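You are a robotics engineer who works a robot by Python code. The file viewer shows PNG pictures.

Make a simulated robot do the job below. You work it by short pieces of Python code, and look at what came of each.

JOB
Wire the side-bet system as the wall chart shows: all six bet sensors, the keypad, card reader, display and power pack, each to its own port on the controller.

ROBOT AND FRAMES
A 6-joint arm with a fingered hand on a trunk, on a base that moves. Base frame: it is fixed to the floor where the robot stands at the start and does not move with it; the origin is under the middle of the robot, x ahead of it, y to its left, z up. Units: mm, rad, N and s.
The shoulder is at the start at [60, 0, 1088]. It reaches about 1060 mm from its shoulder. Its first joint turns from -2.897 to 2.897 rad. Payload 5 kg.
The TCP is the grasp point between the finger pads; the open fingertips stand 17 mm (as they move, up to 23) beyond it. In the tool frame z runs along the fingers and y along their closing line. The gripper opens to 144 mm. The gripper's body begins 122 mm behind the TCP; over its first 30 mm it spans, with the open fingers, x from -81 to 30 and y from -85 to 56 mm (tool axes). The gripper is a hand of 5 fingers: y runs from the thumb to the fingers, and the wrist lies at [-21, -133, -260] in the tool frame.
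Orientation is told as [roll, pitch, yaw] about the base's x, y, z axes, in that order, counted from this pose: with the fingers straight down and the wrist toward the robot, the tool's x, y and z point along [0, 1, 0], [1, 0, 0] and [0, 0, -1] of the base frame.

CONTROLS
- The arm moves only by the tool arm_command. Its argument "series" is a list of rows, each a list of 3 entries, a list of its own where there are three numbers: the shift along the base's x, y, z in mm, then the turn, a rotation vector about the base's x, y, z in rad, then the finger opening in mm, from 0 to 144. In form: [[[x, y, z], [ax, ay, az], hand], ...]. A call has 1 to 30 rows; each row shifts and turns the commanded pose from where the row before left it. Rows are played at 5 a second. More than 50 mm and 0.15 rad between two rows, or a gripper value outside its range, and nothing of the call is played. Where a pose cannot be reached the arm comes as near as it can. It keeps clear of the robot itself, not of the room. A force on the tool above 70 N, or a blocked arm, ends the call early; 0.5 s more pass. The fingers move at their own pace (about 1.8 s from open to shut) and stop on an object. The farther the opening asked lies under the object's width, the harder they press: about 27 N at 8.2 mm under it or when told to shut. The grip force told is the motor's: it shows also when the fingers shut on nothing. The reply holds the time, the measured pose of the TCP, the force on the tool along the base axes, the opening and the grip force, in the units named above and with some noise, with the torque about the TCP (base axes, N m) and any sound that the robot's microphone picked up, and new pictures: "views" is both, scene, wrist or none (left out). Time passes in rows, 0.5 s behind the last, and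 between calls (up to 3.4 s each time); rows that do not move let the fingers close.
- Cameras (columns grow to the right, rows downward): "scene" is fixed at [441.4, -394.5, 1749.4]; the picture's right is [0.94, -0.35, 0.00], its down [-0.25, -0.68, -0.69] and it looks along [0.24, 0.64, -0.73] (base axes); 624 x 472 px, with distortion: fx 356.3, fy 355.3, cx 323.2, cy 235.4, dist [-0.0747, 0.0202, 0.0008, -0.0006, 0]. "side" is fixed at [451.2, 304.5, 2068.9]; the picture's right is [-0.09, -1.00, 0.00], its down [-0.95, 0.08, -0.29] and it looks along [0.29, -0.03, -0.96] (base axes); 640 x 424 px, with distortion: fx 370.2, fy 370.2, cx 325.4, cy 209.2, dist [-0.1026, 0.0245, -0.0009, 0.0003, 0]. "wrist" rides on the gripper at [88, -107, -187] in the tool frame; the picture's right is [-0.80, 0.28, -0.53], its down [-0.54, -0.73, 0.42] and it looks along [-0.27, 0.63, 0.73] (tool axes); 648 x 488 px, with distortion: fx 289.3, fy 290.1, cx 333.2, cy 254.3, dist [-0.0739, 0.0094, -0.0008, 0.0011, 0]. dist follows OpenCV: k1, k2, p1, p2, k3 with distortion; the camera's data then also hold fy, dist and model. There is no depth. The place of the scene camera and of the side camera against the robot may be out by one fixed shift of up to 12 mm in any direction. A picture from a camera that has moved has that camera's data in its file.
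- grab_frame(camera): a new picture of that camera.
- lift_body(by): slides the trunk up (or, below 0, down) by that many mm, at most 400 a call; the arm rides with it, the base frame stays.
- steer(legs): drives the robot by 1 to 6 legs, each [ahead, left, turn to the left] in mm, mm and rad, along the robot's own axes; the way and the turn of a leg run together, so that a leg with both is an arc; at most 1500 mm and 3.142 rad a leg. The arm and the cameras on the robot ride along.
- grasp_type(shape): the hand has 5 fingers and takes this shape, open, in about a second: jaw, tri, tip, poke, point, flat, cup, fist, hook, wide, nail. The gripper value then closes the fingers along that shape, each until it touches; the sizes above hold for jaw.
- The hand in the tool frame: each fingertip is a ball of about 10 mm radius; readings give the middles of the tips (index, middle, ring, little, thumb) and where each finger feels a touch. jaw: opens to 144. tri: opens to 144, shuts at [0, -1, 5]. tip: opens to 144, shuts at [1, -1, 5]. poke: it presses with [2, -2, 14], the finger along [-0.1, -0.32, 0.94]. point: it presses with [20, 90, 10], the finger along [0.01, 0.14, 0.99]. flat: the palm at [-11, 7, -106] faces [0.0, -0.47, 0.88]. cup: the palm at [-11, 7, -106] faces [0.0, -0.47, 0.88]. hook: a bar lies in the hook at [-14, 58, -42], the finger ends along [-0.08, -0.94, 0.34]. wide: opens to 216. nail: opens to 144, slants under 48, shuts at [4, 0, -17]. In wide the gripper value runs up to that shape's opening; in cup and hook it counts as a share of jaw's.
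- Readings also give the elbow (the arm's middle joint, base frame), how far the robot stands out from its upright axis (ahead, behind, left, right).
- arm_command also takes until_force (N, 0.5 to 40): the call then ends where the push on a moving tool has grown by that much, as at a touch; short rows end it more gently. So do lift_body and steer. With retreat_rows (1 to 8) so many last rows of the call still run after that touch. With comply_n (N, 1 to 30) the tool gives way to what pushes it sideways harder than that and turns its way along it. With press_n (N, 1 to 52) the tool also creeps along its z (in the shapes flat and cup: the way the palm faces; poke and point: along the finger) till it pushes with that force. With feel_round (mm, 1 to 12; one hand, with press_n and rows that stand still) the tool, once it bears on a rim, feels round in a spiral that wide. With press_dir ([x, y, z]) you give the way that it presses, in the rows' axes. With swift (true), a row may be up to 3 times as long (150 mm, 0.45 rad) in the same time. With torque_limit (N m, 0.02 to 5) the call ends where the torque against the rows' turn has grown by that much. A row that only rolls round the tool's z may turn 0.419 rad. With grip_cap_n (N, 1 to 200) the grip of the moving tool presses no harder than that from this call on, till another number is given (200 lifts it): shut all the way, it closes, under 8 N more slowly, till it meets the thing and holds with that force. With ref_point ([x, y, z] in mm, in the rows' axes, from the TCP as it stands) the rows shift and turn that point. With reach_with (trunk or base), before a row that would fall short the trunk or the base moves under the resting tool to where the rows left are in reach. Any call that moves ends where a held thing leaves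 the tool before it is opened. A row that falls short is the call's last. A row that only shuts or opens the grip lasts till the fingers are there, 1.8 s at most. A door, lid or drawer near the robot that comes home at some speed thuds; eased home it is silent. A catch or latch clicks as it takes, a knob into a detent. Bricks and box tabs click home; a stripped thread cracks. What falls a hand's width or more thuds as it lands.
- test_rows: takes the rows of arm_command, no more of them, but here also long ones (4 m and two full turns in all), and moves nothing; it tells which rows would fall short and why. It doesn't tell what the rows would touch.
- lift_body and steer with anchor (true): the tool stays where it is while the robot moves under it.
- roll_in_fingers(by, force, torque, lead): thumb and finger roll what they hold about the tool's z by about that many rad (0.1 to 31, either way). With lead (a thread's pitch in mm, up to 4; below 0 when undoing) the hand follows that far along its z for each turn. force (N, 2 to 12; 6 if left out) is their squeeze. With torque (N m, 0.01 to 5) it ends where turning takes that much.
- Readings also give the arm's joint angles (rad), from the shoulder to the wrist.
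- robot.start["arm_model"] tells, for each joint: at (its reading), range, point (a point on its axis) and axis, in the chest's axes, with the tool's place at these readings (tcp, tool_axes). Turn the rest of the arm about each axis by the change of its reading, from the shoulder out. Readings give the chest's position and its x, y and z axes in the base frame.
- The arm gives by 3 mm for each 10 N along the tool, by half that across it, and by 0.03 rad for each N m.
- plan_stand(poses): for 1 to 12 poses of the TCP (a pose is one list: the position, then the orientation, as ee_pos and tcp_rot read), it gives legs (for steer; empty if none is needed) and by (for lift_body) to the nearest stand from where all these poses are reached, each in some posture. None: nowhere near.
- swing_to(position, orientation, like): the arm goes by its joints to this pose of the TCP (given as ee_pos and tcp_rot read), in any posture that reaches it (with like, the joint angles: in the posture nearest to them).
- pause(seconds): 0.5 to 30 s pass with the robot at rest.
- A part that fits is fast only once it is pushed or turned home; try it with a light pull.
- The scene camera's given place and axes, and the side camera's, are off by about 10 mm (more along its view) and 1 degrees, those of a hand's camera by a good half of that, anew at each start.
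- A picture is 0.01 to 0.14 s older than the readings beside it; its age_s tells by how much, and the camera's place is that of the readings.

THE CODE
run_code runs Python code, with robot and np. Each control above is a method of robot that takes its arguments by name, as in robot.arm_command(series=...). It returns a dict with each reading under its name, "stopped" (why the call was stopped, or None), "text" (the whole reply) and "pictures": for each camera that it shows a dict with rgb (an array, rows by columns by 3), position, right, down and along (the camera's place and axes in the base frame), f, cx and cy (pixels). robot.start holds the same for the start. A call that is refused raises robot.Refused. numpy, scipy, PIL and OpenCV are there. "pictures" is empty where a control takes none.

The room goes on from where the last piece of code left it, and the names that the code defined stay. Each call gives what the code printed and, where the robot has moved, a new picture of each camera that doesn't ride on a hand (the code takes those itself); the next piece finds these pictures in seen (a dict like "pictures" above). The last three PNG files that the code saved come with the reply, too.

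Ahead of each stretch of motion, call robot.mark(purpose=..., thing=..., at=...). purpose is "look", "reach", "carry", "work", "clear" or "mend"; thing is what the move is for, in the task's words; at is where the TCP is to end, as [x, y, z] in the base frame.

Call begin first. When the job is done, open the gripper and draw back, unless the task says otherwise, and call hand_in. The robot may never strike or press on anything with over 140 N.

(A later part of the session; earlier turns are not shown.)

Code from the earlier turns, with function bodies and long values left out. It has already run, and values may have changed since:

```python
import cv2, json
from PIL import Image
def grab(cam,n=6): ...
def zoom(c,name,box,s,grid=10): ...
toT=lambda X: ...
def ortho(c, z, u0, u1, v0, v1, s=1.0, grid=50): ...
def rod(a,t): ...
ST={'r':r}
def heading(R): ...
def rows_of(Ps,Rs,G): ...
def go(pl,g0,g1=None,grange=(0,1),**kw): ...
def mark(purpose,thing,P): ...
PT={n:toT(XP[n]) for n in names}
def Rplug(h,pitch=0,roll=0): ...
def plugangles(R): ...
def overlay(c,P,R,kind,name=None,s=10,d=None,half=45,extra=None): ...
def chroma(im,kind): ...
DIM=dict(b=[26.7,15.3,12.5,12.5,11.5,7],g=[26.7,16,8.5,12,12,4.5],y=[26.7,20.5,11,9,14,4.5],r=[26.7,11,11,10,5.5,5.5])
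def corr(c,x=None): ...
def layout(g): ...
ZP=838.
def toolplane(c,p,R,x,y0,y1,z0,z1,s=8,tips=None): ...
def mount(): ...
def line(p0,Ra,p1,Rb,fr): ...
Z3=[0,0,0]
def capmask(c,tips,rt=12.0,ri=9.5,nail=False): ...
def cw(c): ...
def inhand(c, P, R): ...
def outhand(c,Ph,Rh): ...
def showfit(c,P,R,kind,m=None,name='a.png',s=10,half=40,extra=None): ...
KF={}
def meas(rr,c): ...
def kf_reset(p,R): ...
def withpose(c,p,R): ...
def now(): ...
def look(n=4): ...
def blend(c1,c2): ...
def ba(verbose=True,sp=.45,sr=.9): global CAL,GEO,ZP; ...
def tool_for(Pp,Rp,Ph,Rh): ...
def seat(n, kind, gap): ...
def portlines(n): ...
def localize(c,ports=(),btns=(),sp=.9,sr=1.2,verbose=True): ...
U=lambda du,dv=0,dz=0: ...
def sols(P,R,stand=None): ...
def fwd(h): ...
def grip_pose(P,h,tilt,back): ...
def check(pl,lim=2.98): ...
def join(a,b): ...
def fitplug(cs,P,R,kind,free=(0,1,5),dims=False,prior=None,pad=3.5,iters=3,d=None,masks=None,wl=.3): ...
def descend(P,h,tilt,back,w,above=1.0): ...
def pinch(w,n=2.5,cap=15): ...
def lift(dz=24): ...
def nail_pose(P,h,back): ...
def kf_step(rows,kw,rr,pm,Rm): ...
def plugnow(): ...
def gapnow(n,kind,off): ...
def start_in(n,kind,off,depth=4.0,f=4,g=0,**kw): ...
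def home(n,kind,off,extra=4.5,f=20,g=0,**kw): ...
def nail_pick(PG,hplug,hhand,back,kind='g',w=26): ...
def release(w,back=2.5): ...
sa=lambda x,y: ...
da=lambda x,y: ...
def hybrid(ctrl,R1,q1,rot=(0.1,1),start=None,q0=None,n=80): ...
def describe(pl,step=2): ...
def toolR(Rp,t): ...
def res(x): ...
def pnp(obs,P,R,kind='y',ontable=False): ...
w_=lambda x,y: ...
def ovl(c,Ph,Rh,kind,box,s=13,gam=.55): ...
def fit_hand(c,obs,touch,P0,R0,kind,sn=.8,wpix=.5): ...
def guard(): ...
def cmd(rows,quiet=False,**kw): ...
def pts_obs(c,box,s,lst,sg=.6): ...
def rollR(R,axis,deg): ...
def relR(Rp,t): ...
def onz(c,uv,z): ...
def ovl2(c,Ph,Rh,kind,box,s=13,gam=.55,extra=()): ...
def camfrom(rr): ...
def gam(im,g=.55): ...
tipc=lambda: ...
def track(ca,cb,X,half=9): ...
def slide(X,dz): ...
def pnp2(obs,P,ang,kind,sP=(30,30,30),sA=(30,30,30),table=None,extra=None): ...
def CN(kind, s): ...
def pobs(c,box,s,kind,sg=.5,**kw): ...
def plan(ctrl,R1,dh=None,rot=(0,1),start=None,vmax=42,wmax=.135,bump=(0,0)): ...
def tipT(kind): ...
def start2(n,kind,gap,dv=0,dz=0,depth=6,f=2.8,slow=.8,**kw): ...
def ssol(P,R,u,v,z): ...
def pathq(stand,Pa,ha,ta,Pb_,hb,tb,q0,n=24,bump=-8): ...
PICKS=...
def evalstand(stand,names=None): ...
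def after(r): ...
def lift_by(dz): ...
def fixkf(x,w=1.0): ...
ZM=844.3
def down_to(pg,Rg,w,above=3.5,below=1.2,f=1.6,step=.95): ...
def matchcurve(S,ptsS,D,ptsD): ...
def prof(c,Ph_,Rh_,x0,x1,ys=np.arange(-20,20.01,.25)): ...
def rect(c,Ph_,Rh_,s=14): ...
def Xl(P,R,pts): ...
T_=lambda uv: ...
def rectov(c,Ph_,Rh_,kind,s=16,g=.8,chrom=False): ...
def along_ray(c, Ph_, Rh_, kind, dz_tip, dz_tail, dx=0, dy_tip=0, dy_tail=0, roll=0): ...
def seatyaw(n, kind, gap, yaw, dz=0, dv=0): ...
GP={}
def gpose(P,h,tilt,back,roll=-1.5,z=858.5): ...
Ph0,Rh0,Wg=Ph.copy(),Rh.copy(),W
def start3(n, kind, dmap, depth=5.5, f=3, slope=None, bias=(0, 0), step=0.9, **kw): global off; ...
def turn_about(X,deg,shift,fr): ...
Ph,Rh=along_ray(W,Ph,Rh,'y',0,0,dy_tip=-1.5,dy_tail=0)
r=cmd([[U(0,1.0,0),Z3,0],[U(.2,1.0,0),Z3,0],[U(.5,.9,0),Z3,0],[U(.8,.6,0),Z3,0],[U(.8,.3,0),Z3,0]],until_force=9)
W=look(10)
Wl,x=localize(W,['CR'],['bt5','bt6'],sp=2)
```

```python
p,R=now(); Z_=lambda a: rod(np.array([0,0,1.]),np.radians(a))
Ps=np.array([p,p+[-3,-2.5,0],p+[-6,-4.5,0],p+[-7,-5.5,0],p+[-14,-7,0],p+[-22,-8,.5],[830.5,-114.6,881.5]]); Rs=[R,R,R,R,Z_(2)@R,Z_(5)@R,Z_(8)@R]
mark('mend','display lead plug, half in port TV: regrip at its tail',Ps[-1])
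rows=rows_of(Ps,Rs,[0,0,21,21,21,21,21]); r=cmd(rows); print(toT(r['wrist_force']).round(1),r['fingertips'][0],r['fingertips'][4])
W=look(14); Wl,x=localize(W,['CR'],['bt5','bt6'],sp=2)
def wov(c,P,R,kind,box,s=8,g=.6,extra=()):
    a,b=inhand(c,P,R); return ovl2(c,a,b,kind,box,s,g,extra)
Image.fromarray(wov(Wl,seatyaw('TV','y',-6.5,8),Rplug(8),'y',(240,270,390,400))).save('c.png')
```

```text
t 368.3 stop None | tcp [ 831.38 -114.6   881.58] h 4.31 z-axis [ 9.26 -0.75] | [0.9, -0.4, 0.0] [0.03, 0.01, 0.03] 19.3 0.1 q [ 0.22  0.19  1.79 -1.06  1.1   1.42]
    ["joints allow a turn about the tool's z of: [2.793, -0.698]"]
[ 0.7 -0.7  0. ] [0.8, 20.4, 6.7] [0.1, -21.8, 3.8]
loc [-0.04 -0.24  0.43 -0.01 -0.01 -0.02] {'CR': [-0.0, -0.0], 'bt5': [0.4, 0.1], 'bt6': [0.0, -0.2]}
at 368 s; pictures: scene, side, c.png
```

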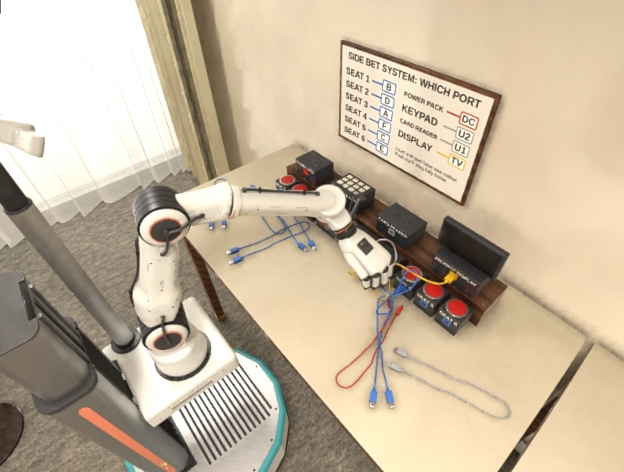

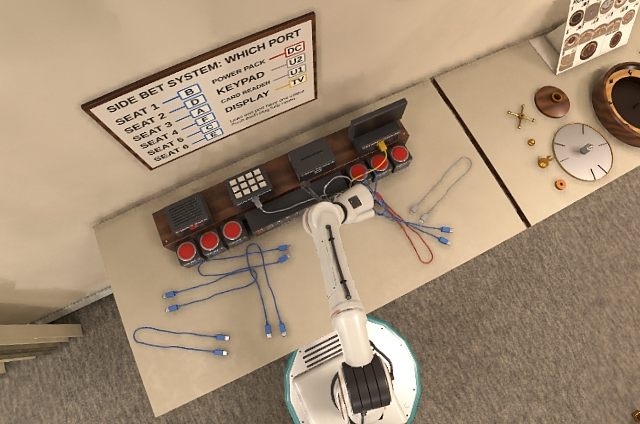

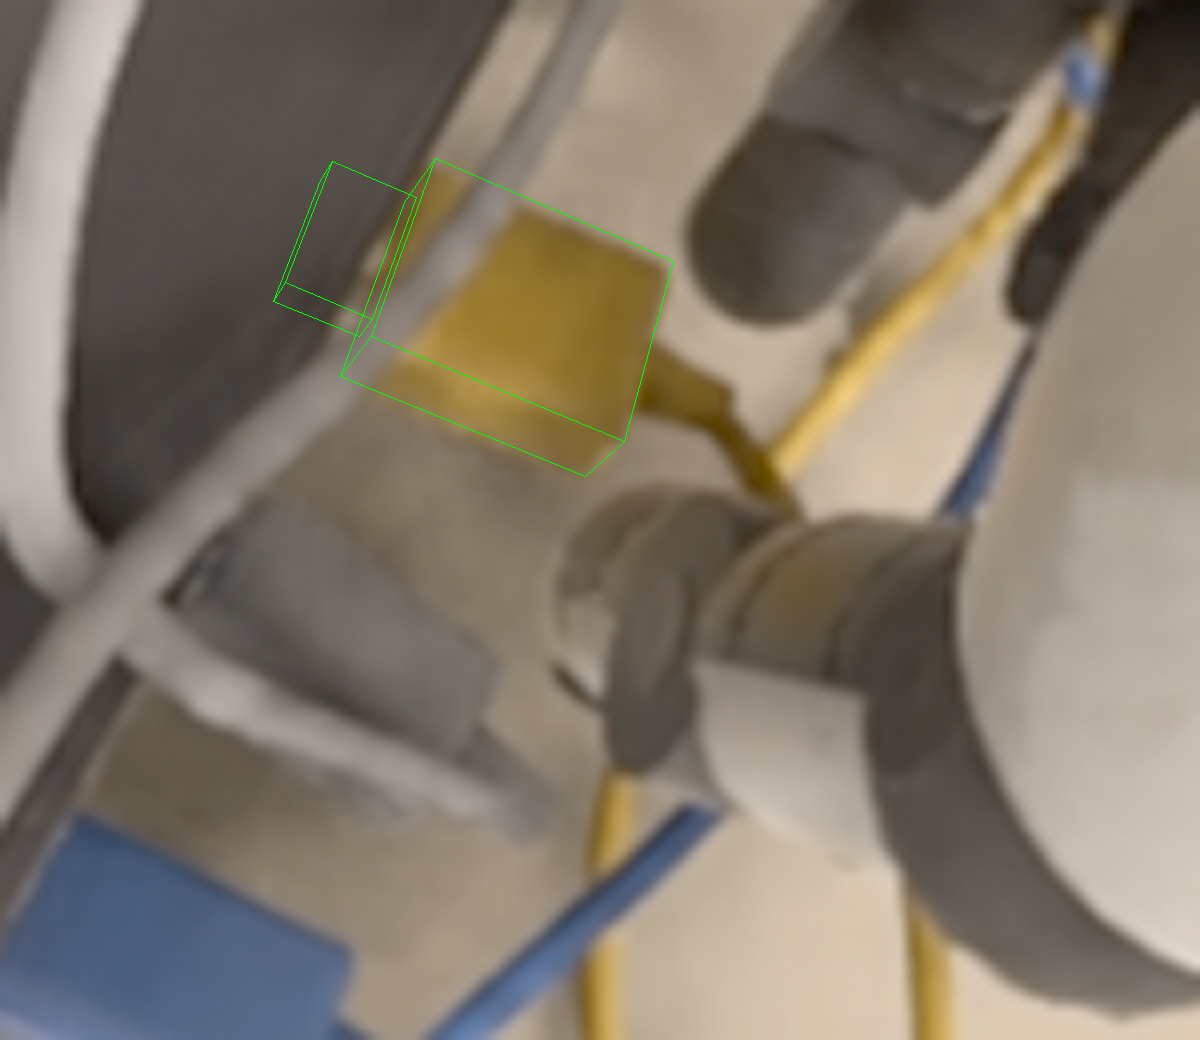

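```python
mark('work','push display lead plug home in port TV',[840,-110,881.5])
r=cmd([[U(1.2,.3,0),Z3,0],[Z3,Z3,0],[U(.2,1.5),Z3,0],[U(.3,1.5),Z3,0],[U(.3,1.2),Z3,0]],grip_cap_n=9); print(toT(r['wrist_force']).round(1),r['fingertips'][0],r['fingertips'][4])
W=look(10); Wl,x=localize(W,['CR'],['bt5','bt6'],sp=2)
Image.fromarray(wov(Wl,seatyaw('TV','y',-6.5,2),Rplug(2),'y',(240,270,390,400))).save('c.png')
```

```text
t 369.8 stop None | tcp [ 833.29 -110.34  881.65] h 4.30 z-axis [ 9.26 -0.76] | [-5.3, -4.3, -0.7] [-0.03, -0.01, -0.08] 0.1 9.2 q [ 0.22  0.19  1.78 -1.06  1.11  1.43]
    ['touch: [[5.4, 5.4, 7.6], -, -, -, [1.5, -3.8, 5.2]]', "joints allow a turn about the tool's z of: [2.793, -0.698]"]
[-6.5 -2.1 -0.7] [2.0, 10.1, 5.9] [-0.9, -11.6, 3.5]
loc [-0.12 -0.46  0.61  0.01 -0.02 -0.07] {'CR': [-0.0, -0.0], 'bt5': [0.4, 0.2], 'bt6': [0.2, 0.0]}
at 370 s; pictures: scene, side, c.png
```

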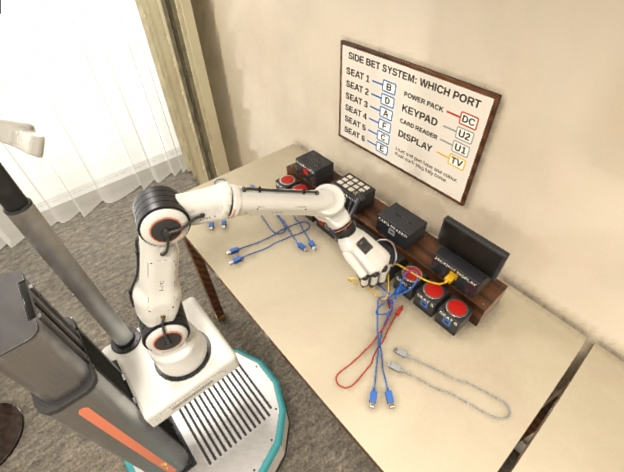

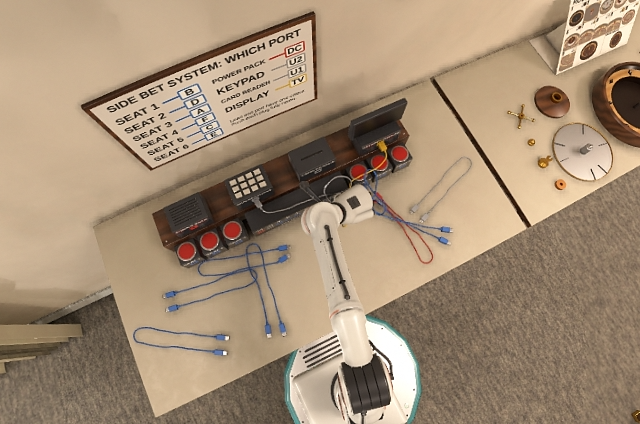

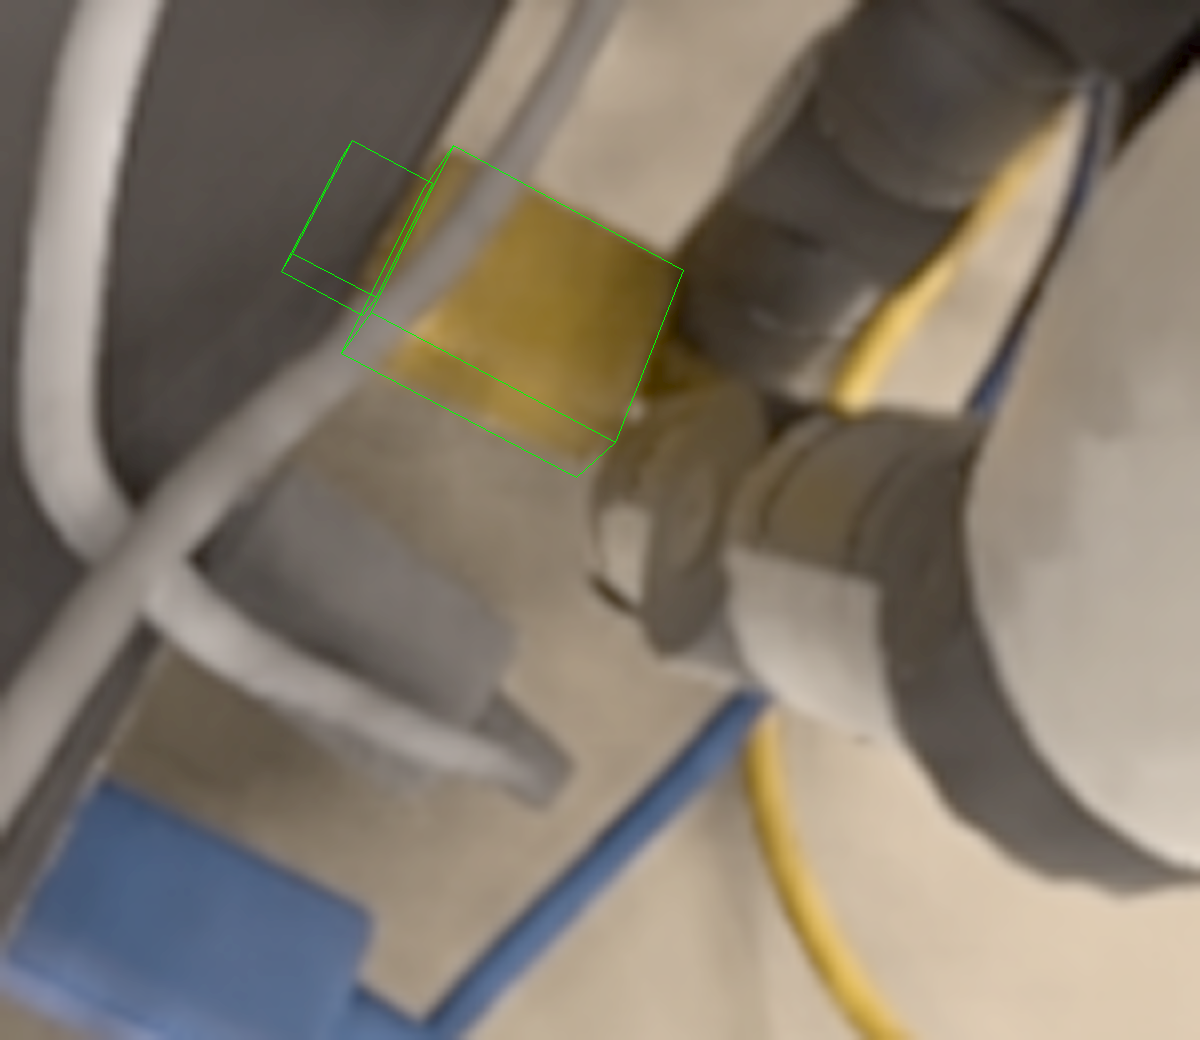

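```python
r=cmd([[U(1.2,.15),Z3,0]]*5,until_force=13); print(toT(r['wrist_force']).round(1),r['fingertips'][0],r['fingertips'][4])
W=look(10); Wl,x=localize(W,['CR'],['bt5','bt6'],sp=2)
Image.fromarray(wov(Wl,seatyaw('TV','y',-9,0),Rplug(0),'y',(240,270,390,400))).save('c.png')
```

```text
t 371.1 stop None | tcp [ 838.9  -109.84  881.6 ] h 4.28 z-axis [ 9.25 -0.77] | [-13.9, -7.9, -0.5] [-0.04, 0.07, -0.1] 0.1 8.7 q [ 0.22  0.2   1.77 -1.06  1.12  1.42]
    ['touch: [[6.6, 6.8, 6.8], -, -, -, [0.9, -3.7, 6.4]]', "joints allow a turn about the tool's z of: [2.793, -0.698]", 'heard: snap']
[-15.8  -2.4  -0.5] [1.9, 9.8, 6.1] [-0.9, -11.6, 3.5]
loc [-1.15 -0.54  0.01  0.06 -0.02 -0.11] {'CR': [0.0, -0.0], 'bt5': [0.4, 0.6], 'bt6': [0.5, 0.5]}
at 371 s; pictures: scene, side, c.png
```

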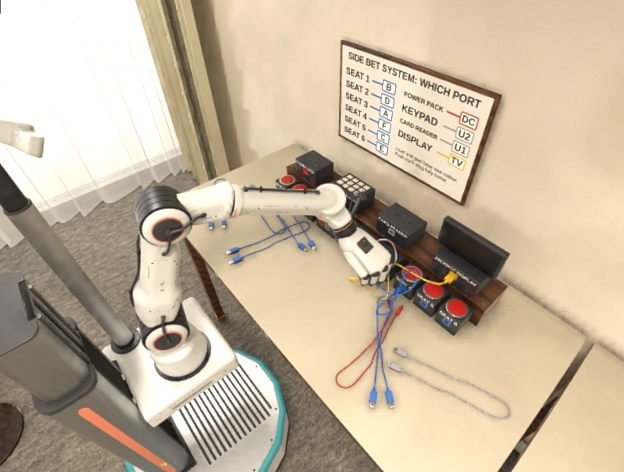

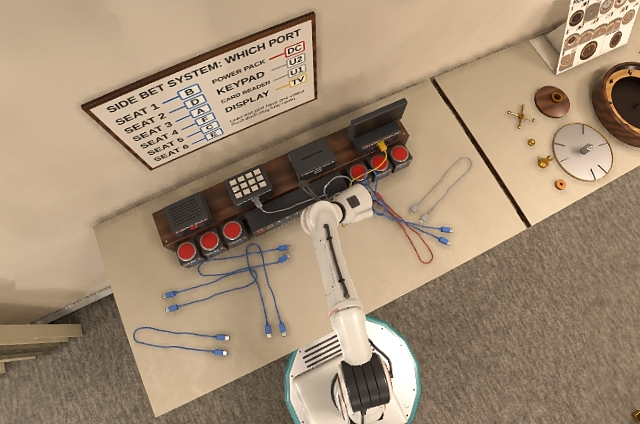

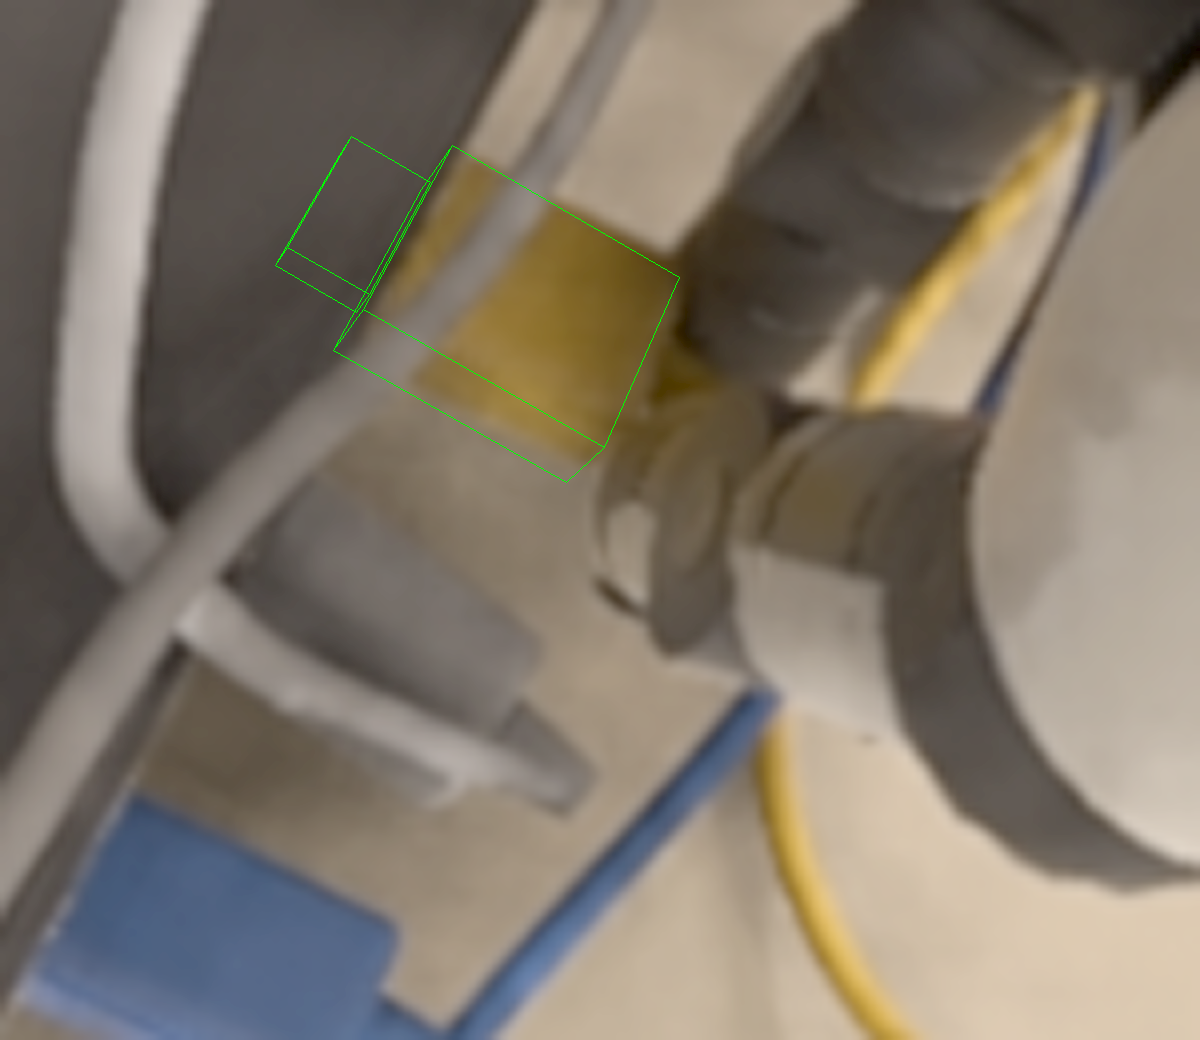

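```python
S=corr(grab('scene',12)); D=corr(grab('side',12))
def meas2(nm,uv,h,kind,cams=None):
    H=DIM[kind][2]; P,R,d,e=fitplug(cams or [S,D],np.r_[uv,ZM+H/2],Rplug(h),kind); GP[nm]=(P,R); print(nm,P.round(1),plugangles(R).round(1),round(e,2))
    return np.hstack([overlay(c,P,R,kind,s=12,half=15) for c in (cams or [S,D])])
Image.fromarray(np.vstack([meas2('b6a',(610,-378),-120,'b'),meas2('b6b',(578,-350),-150,'b')])).save('a.png')
Image.fromarray(np.hstack([ortho(D,850,500,900,-440,-100,2.2),ortho(S,850,500,900,-440,-100,2.2)])).save('b.png')
print(ST['r']['text'])
for nm,port in (('b6a','E'),('b6b','S6'),('b6a','S6'),('b6b','E')):
    P,R=GP[nm]; pg,Rg=gpose(P,plugangles(R)[0],15,5); print(nm,sols(pg,Rg))
```

```text
b6a [ 609.3 -377.8  850.3] [-124.   -0.    0.] 0.77
b6b [ 579.4 -351.5  850.3] [-143.2   -0.     0. ] 0.73
time: 371.1
ee_pos: [819.1, 194.5, 881.1]
tcp_rot: [0.158, -0.026, -1.138]
wrist_force: [-13.9, -7.9, -0.5]
torque: [-0.04, 0.07, -0.1]
gripper_width: 0.1
grip_force: 8.7
shape: tip
fingertips: [[1.9, 9.8, 6.1], [-11.6, -3.0, -83.2], [-36.1, -6.4, -93.1], [-52.7, -6.6, -99.9], [-0.9, -11.6, 3.5]]
touch: [[6.6, 6.8, 6.8], -, -, -, [0.9, -3.7, 6.4]]
joint angles: [0.215, 0.204, 0.0, 1.773, -1.063, 1.122, 1.422]
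elbow: [317.0, 235.2, 1260.3]
joints allow a turn about the tool's z of: [2.793, -0.698]
trunk travel left (down, up): [-328.0, 262.0]
robot x, y, heading: [149.6, 198.1, 0.371]
stands out: [684.0, 319.0, 319.0, 319.0]
chest position: [150.2, 197.7, 919.4]
chest axes: [[0.9341, 0.3571, 0.0001], [-0.3571, 0.9341, 0.0002], [0.0, -0.0002, 1.0]]
heard: snap
b6a []
b6b []
b6a []
b6b []
at 371 s; pictures: a.png, b.png
```

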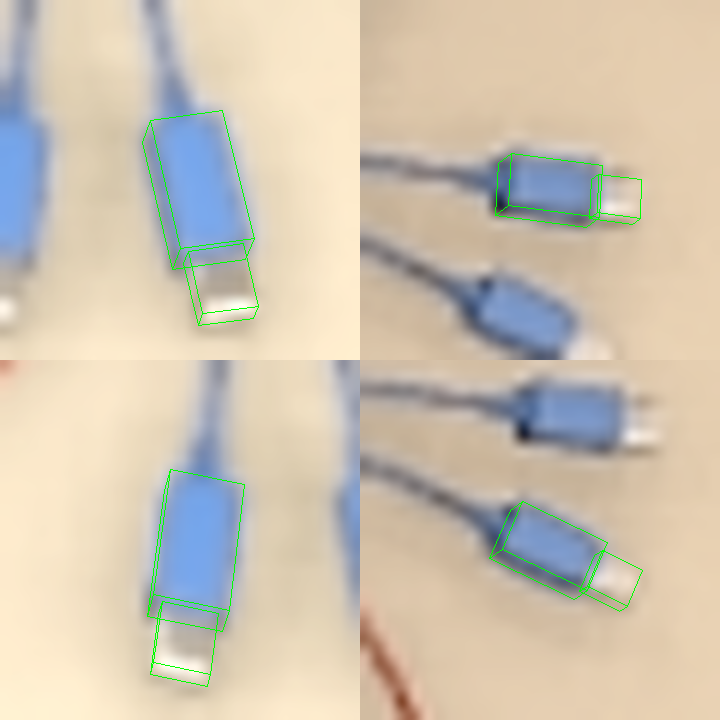

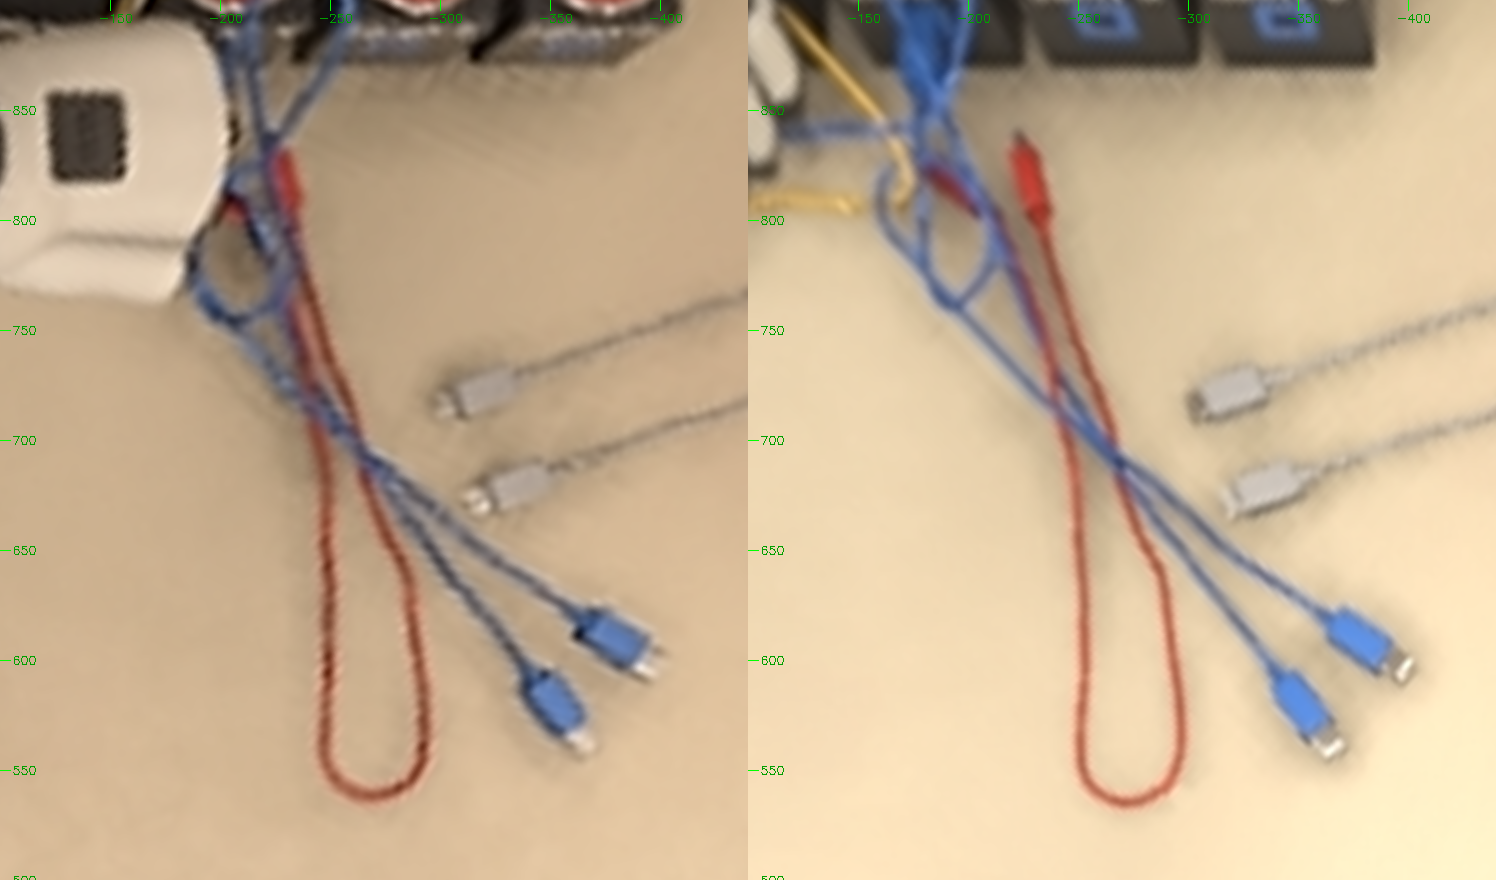

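```python
print([ (j['range']) for j in robot.start['arm_model']['joints']] if 'joints' in robot.start['arm_model'] else robot.start['arm_model'])
for nm in ('b6a','b6b'):
    P,R=GP[nm]
    for tl in (15,8):
        pg,Rg=gpose(P,plugangles(R)[0],tl,5)
        for z in (920,960,1000,1050,1088,1130): print(nm,tl,z,ssol(pg,Rg,213,131,z))
```

```text
{'at': [0.62779, -0.244, 0.0, 2.0567, 0.22951, 0.98576, -1.1294], 'range': [[-2.86234, 2.86234], [-1.46608, 2.05949], [0.0, 0.0], [0.03491, 2.56563], [-2.86234, 2.86234], [-2.86234, 2.86234], [-3.00197, 3.00197]], 'point': [[59.7, 0.0, -171.4], [59.6, 0.0, 0.3], [38.9, 15.0, 103.2], [21.1, 27.9, 353.0], [131.9, -52.5, 359.5], [351.1, -211.6, 292.8], [393.2, -211.6, 236.9]], 'axis': [[0.0003, 0.0, -1.0], [0.5874, 0.8093, 0.0002], [0.0, 0.0, 0.0], [0.5874, 0.8093, 0.0002], [0.7858, -0.5703, -0.2393], [0.9265, 0.3694, 0.0718], [0.6019, -0.0003, -0.7986]], 'slides': [False, False, False, False, False, False, False], 'tcp': [484.4, -190.4, 32.6], 'tool_axes': [[0.0005, 1.0, -0.0001], [1.0, -0.0005, 0.0001], [0.0001, -0.0001, -1.0]]}
b6a 15 920 []
b6a 15 960 [array([ 0.79,  0.92,  0.84, -1.47,  2.65,  1.88])]
b6a 15 1000 [array([ 0.79,  0.95,  0.9 , -1.32,  2.49,  2.05])]
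b6a 15 1050 [array([ 0.79,  1.  ,  0.94, -1.2 ,  2.33,  2.19])]
b6a 15 1088 [array([ 0.79,  1.04,  0.95, -1.13,  2.24,  2.27])]
b6a 15 1130 [array([ 0.79,  1.1 ,  0.95, -1.08,  2.15,  2.35])]
b6a 8 920 []
b6a 8 960 [array([ 0.83,  0.95,  0.77, -1.52,  2.79,  1.67])]
b6a 8 1000 [array([ 0.83,  0.97,  0.83, -1.32,  2.58,  1.88])]
b6a 8 1050 [array([ 0.83,  1.02,  0.88, -1.18,  2.4 ,  2.05])]
b6a 8 1088 [array([ 0.83,  1.06,  0.9 , -1.1 ,  2.29,  2.13])]
b6a 8 1130 [array([ 0.83,  1.12,  0.9 , -1.04,  2.2 ,  2.21])]
b6b 15 920 []
b6b 15 960 [array([ 0.86,  0.9 ,  0.89, -1.43,  2.82,  2.03])]
b6b 15 1000 [array([ 0.86,  0.93,  0.94, -1.23,  2.6 ,  2.23])]
b6b 15 1050 [array([ 0.86,  0.98,  0.97, -1.09,  2.42,  2.39])]
b6b 15 1088 [array([ 0.86,  1.02,  0.99, -1.01,  2.31,  2.47])]
b6b 15 1130 [array([ 0.86,  1.08,  0.98, -0.95,  2.21,  2.54])]
b6b 8 920 []
b6b 8 960 [array([ 0.9 ,  0.89,  0.88, -1.35,  2.81,  1.96])]
b6b 8 1000 [array([ 0.9 ,  0.91,  0.94, -1.15,  2.59,  2.16])]
b6b 8 1050 [array([ 0.9 ,  0.96,  0.98, -1.01,  2.4 ,  2.31])]
b6b 8 1088 [array([ 0.9 ,  1.01,  0.99, -0.93,  2.29,  2.39])]
b6b 8 1130 [array([ 0.9 ,  1.06,  1.  , -0.87,  2.2 ,  2.46])]
at 371 s; pictures: none, as the robot has not moved
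```

```python
PICKS['b6a']=((609,-378),-124,15,'E'); PICKS['b6b']=((579,-351),-143,15,'S6'); PICKS['ra']=((812,-195),55,0,'PP'); PICKS['rb']=((817,-231),22,0,'PP')
for z in (1000,1030,1060,1090): print(z,evalstand((213,131,z),['b6a','b6b','ra','rb','b3a','b3b']))
```

```text
1000 {'b6a': '-124:0.45/1.06', 'b6b': '-143:0.33/0.73', 'ra': '55:0.27/0.28', 'rb': '22:0.27/0.66', 'b3a': '-100:0.39/1.52', 'b3b': '-90:0.38/1.27'}
1030 {'b6a': '-124:0.54/1.01', 'b6b': '-143:0.44/0.68', 'ra': '55:0.47/0.21', 'rb': '22:0.47/0.61', 'b3a': '-100:0.32/1.46', 'b3b': '-90:0.32/1.22'}
1060 {'b6a': '-124:0.62/0.96', 'b6b': '-143:0.53/0.63', 'ra': '55:0.58/0.14', 'rb': '22:0.58/0.57', 'b3a': '-100:0.26/1.40', 'b3b': '-90:0.27/1.16'}
1090 {'b6a': '-124:0.61/0.92', 'b6b': '-143:0.49/0.59', 'ra': '55:0.58/0.07', 'rb': '22:0.64/0.54', 'b3a': '-100:0.22/1.35', 'b3b': '-90:0.22/1.11'}
at 371 s; pictures: none, as the robot has not moved
```

```python
p,R=now(); mark('clear','seated display plug',p+[-8,0,105])
r=cmd([[U(-5),Z3,13],[U(-2),Z3,13],[U(-1,0,8),Z3,13]],grip_cap_n=200); print(toT(r['wrist_force']).round(1),r['gripper_width'])
r=lift_by(105)
P,Rp=GP['b6a']; hP=plugangles(Rp)[0]; pg,Rg=gpose(P,hP,15,5,roll=-1,z=858); p,R=now(); pa=pg+[0,0,20]
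pl=plan([p+[-90,-30,-10],pa+[20,20,60],pa],Rg,dh=hP-heading(R),rot=(0.03,.92),wmax=.145)
if check(pl):
    mark('reach','seat 6 lead, first plug',pg)
    r=go(pl,13,24,grange=(.1,.6))
    W=look(10); Image.fromarray(cv2.resize(gam(W['rgb'],.8),None,fx=1.6,fy=1.6,interpolation=cv2.INTER_CUBIC)).save('c.png')
    P3,R3,d3,e=fitplug(W,np.r_[P[:2],ZP+6],Rp,'b',masks=[capmask(W,r['fingertips'])]); print(P3,plugangles(R3),e); overlay(W,P3,R3,'b','a.png',s=8)
    S=corr(grab('scene',8)); zoom(gam(S['rgb'],.8),'b.png',(330,230,450,340),8)
```

```text
t 372.1 stop None | tcp [ 831.13 -109.87  889.81] h 4.32 z-axis [ 9.29 -0.79] | [-0.4, -0.3, -0.9] [0.03, 0.0, -0.02] 16.4 0.1 q [ 0.22  0.18  1.78 -1.06  1.12  1.41]
    ["joints allow a turn about the tool's z of: [2.793, -0.698]"]
[-0.5 -0.1 -0.9] 16.4
t 373.9 stop None | tcp [ 831.22 -109.75  994.06] h 4.37 z-axis [ 9.35 -0.78] | [0.1, 0.8, 0.0] [0.02, -0.02, -0.01] 13.9 0.0 q [ 0.22  0.18  1.78 -1.06  1.12  1.41]
rows 19 maxerr 0.0 max dq 0.11 qmax [ 0.79  0.94  1.87 -1.06  2.48  2.09] qmin [ 0.22  0.13  0.92 -1.31  1.1   1.41] end [ 0.79  0.94  0.92 -1.28  2.44  2.09]
t 378.8 stop None | tcp [ 612.33 -370.6   878.75] h -124.00 z-axis [ -9.08 -11.77] | [-0.2, 0.2, 0.2] [0.01, -0.02, 0.0] 24.7 0.1 q [ 0.79  0.93  0.93 -1.28  2.44  2.09]
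    ["joints allow a turn about the tool's z of: [0.873, -2.793]"]
[ 610.47 -379.43  849.96] [-124.63   -0.      0.  ] 0.832388002092029
at 379 s; pictures: scene, side, c.png, a.png, b.png
```

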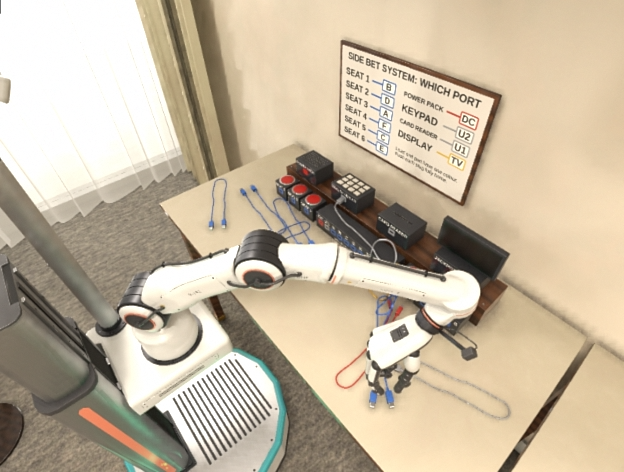

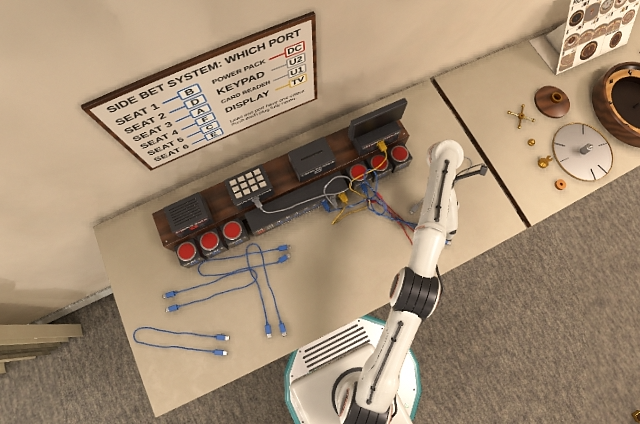

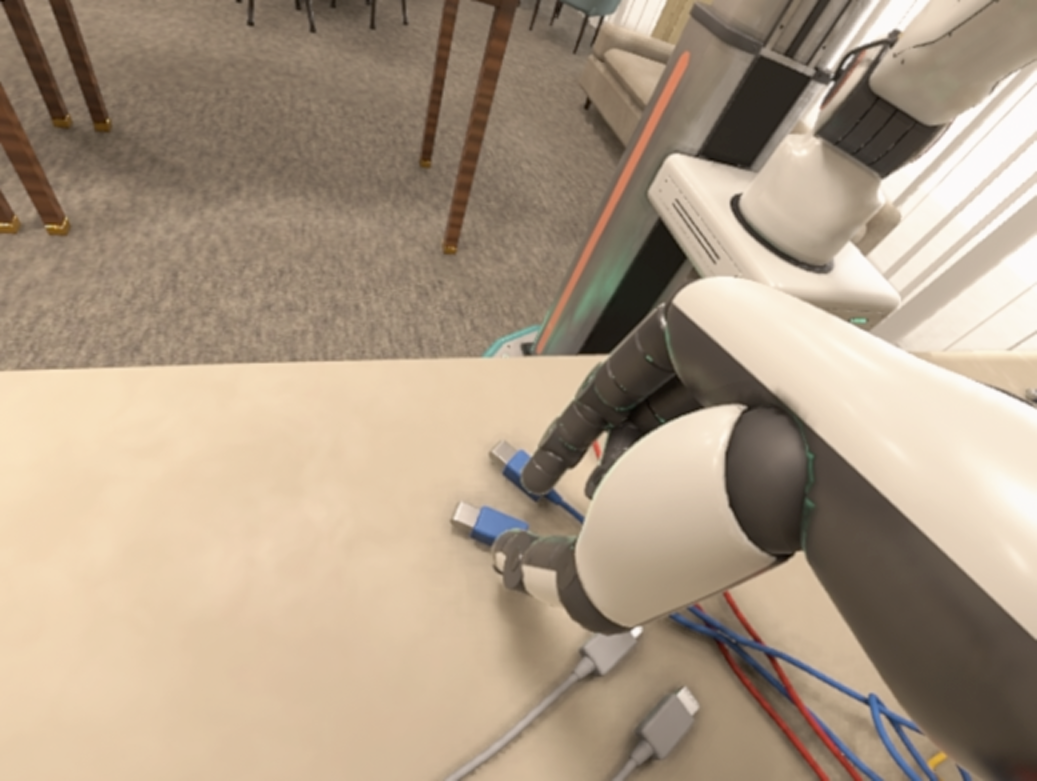

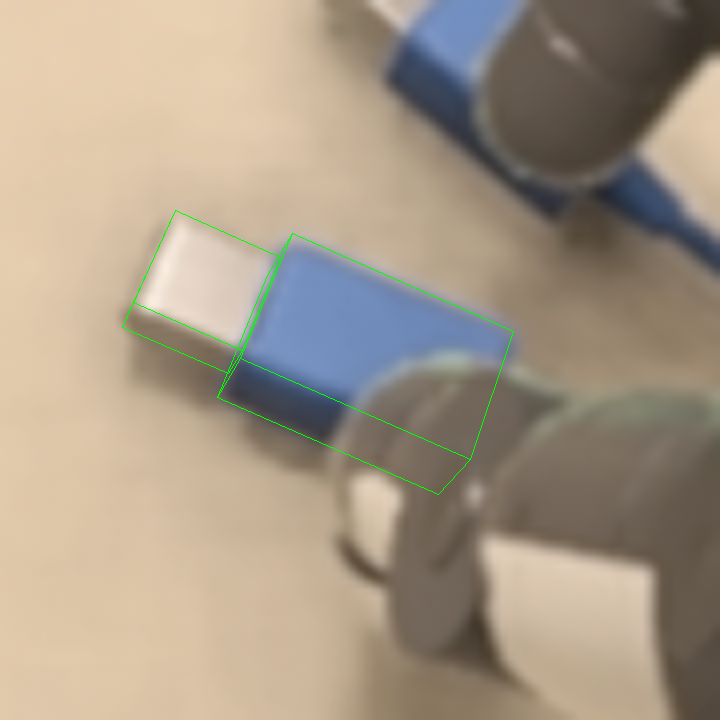

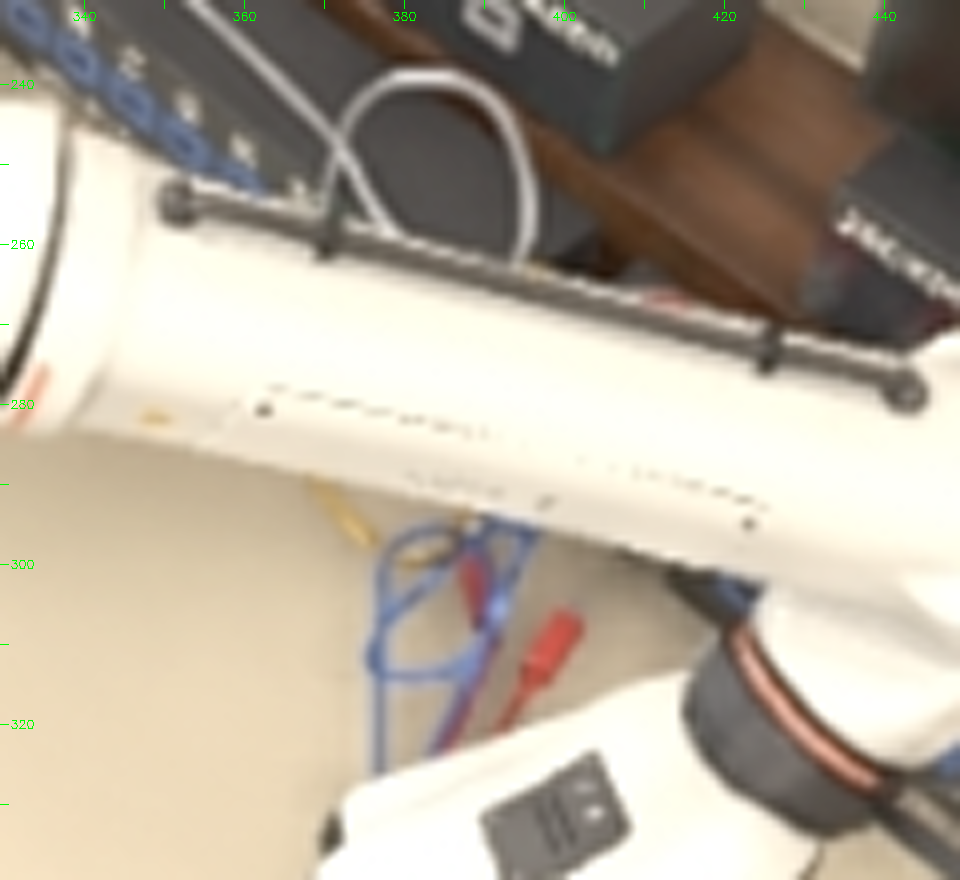

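```python
zoom(gam(W['rgb'],.8),'b.png',(405,360,625,488),6)
def tip_pick(P,h,kind='b',tilt=15,back=5,w=19,w0=None,press=4,cap=200,roll=-1,z=858.8):
    pg,Rg=gpose(P,h,tilt,back,roll,z); p,R=now(); w0=w if w0 is None else w0
    Ps,Rs,_=line(p,R,pg,Rg,[.22,.55,.85,1]); Ps[1:,:2]=p[:2]+(pg[:2]-p[:2])*np.array([.6,1,1,1])[:,None]
    r=cmd(rows_of(Ps,Rs,[w]*5),until_force=4)
    r=cmd([[Z3,Z3,w]]+[[Z3,Z3,0]]*2,press_n=press,press_dir=[0,0,-1],grip_cap_n=cap); print(r['fingertips'][0],r['fingertips'][4],toT(r['wrist_force']).round(1),'true',KF['true'][0],'read',toT(r['ee_pos']))
    return r
def measure_in_hand(P,R,kind,ports=(),btns=(),name='a.png',nail=False,ri=9,z=None):
    global W,Wg,Ph,Rh,Ph0,Rh0
    W=look(14); c=W; zt=ZP
    if ports or btns: c,x=localize(W,ports,btns); zt=ZM
    P3,R3,d3,e=fitplug(c,np.r_[P[:2],zt+DIM[kind][2]/2 if z is None else z],R,kind,masks=[capmask(c,ST['r']['fingertips'],12,ri,nail=nail)])
    Ph,Rh=inhand(c,P3,R3); Ph0,Rh0,Wg=Ph.copy(),Rh.copy(),W; print('plug',P3,plugangles(R3),round(e,2),'Ph',Ph,'yaw in hand %.1f'%(plugangles(R3)[0]-heading(now()[1])))
    Image.fromarray(np.hstack([rectov(W,Ph,Rh,kind),rectov(W,Ph,Rh,kind,chrom=True)])).save(name)
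r=tip_pick(P3,-124.5)
measure_in_hand(P3,R3,'b')
```

```text
t 380.3 stop stopped in row 4: the force on the tool changed by as much as was asked; the commanded pose now lies on the row's line, as far along as the tool got | tcp [ 613.12 -372.42  864.9 ] h -124.47 z-axis [ -9.21 -11.66] | [0.6, 0.1, 0.5] [0.0, 0.04, -0.03] 17.7 0.1 q [ 0.79  0.96  0.91 -1.26  2.42  2.12]
    ["joints allow a turn about the tool's z of: [0.873, -2.793]", "stopped in row 4: the force on the tool changed by as much as was asked; the commanded pose now lies on the row's line, as far along as the tool got"]
t 382.0 stop None | tcp [ 613.28 -372.43  865.2 ] h -124.56 z-axis [ -9.21 -11.71] | [0.5, 0.0, 7.1] [0.0, -0.01, 0.0] 2.7 10.8 q [ 0.79  0.96  0.92 -1.26  2.42  2.12]
    ['mean force: [0.2, -0.36, 3.83]', 'touch: [[-0.8, 3.7, 9.5], -, -, -, [0.3, -6.4, 9.2]]', "joints allow a turn about the tool's z of: [0.873, -2.793]"]
[2.2, 6.0, 4.5] [1.5, -10.4, 2.8] [ 0.5 -0.2  7.1] true [ 613.61 -372.38  866.3 ] read [ 613.68 -373.2   866.4 ]
plug [ 610.08 -379.78  849.96] [-122.45   -0.      0.  ] 0.86 Ph [ 3.56 -1.58 17.86] yaw in hand 2.1
at 382 s; pictures: scene, side, b.png, a.png
```

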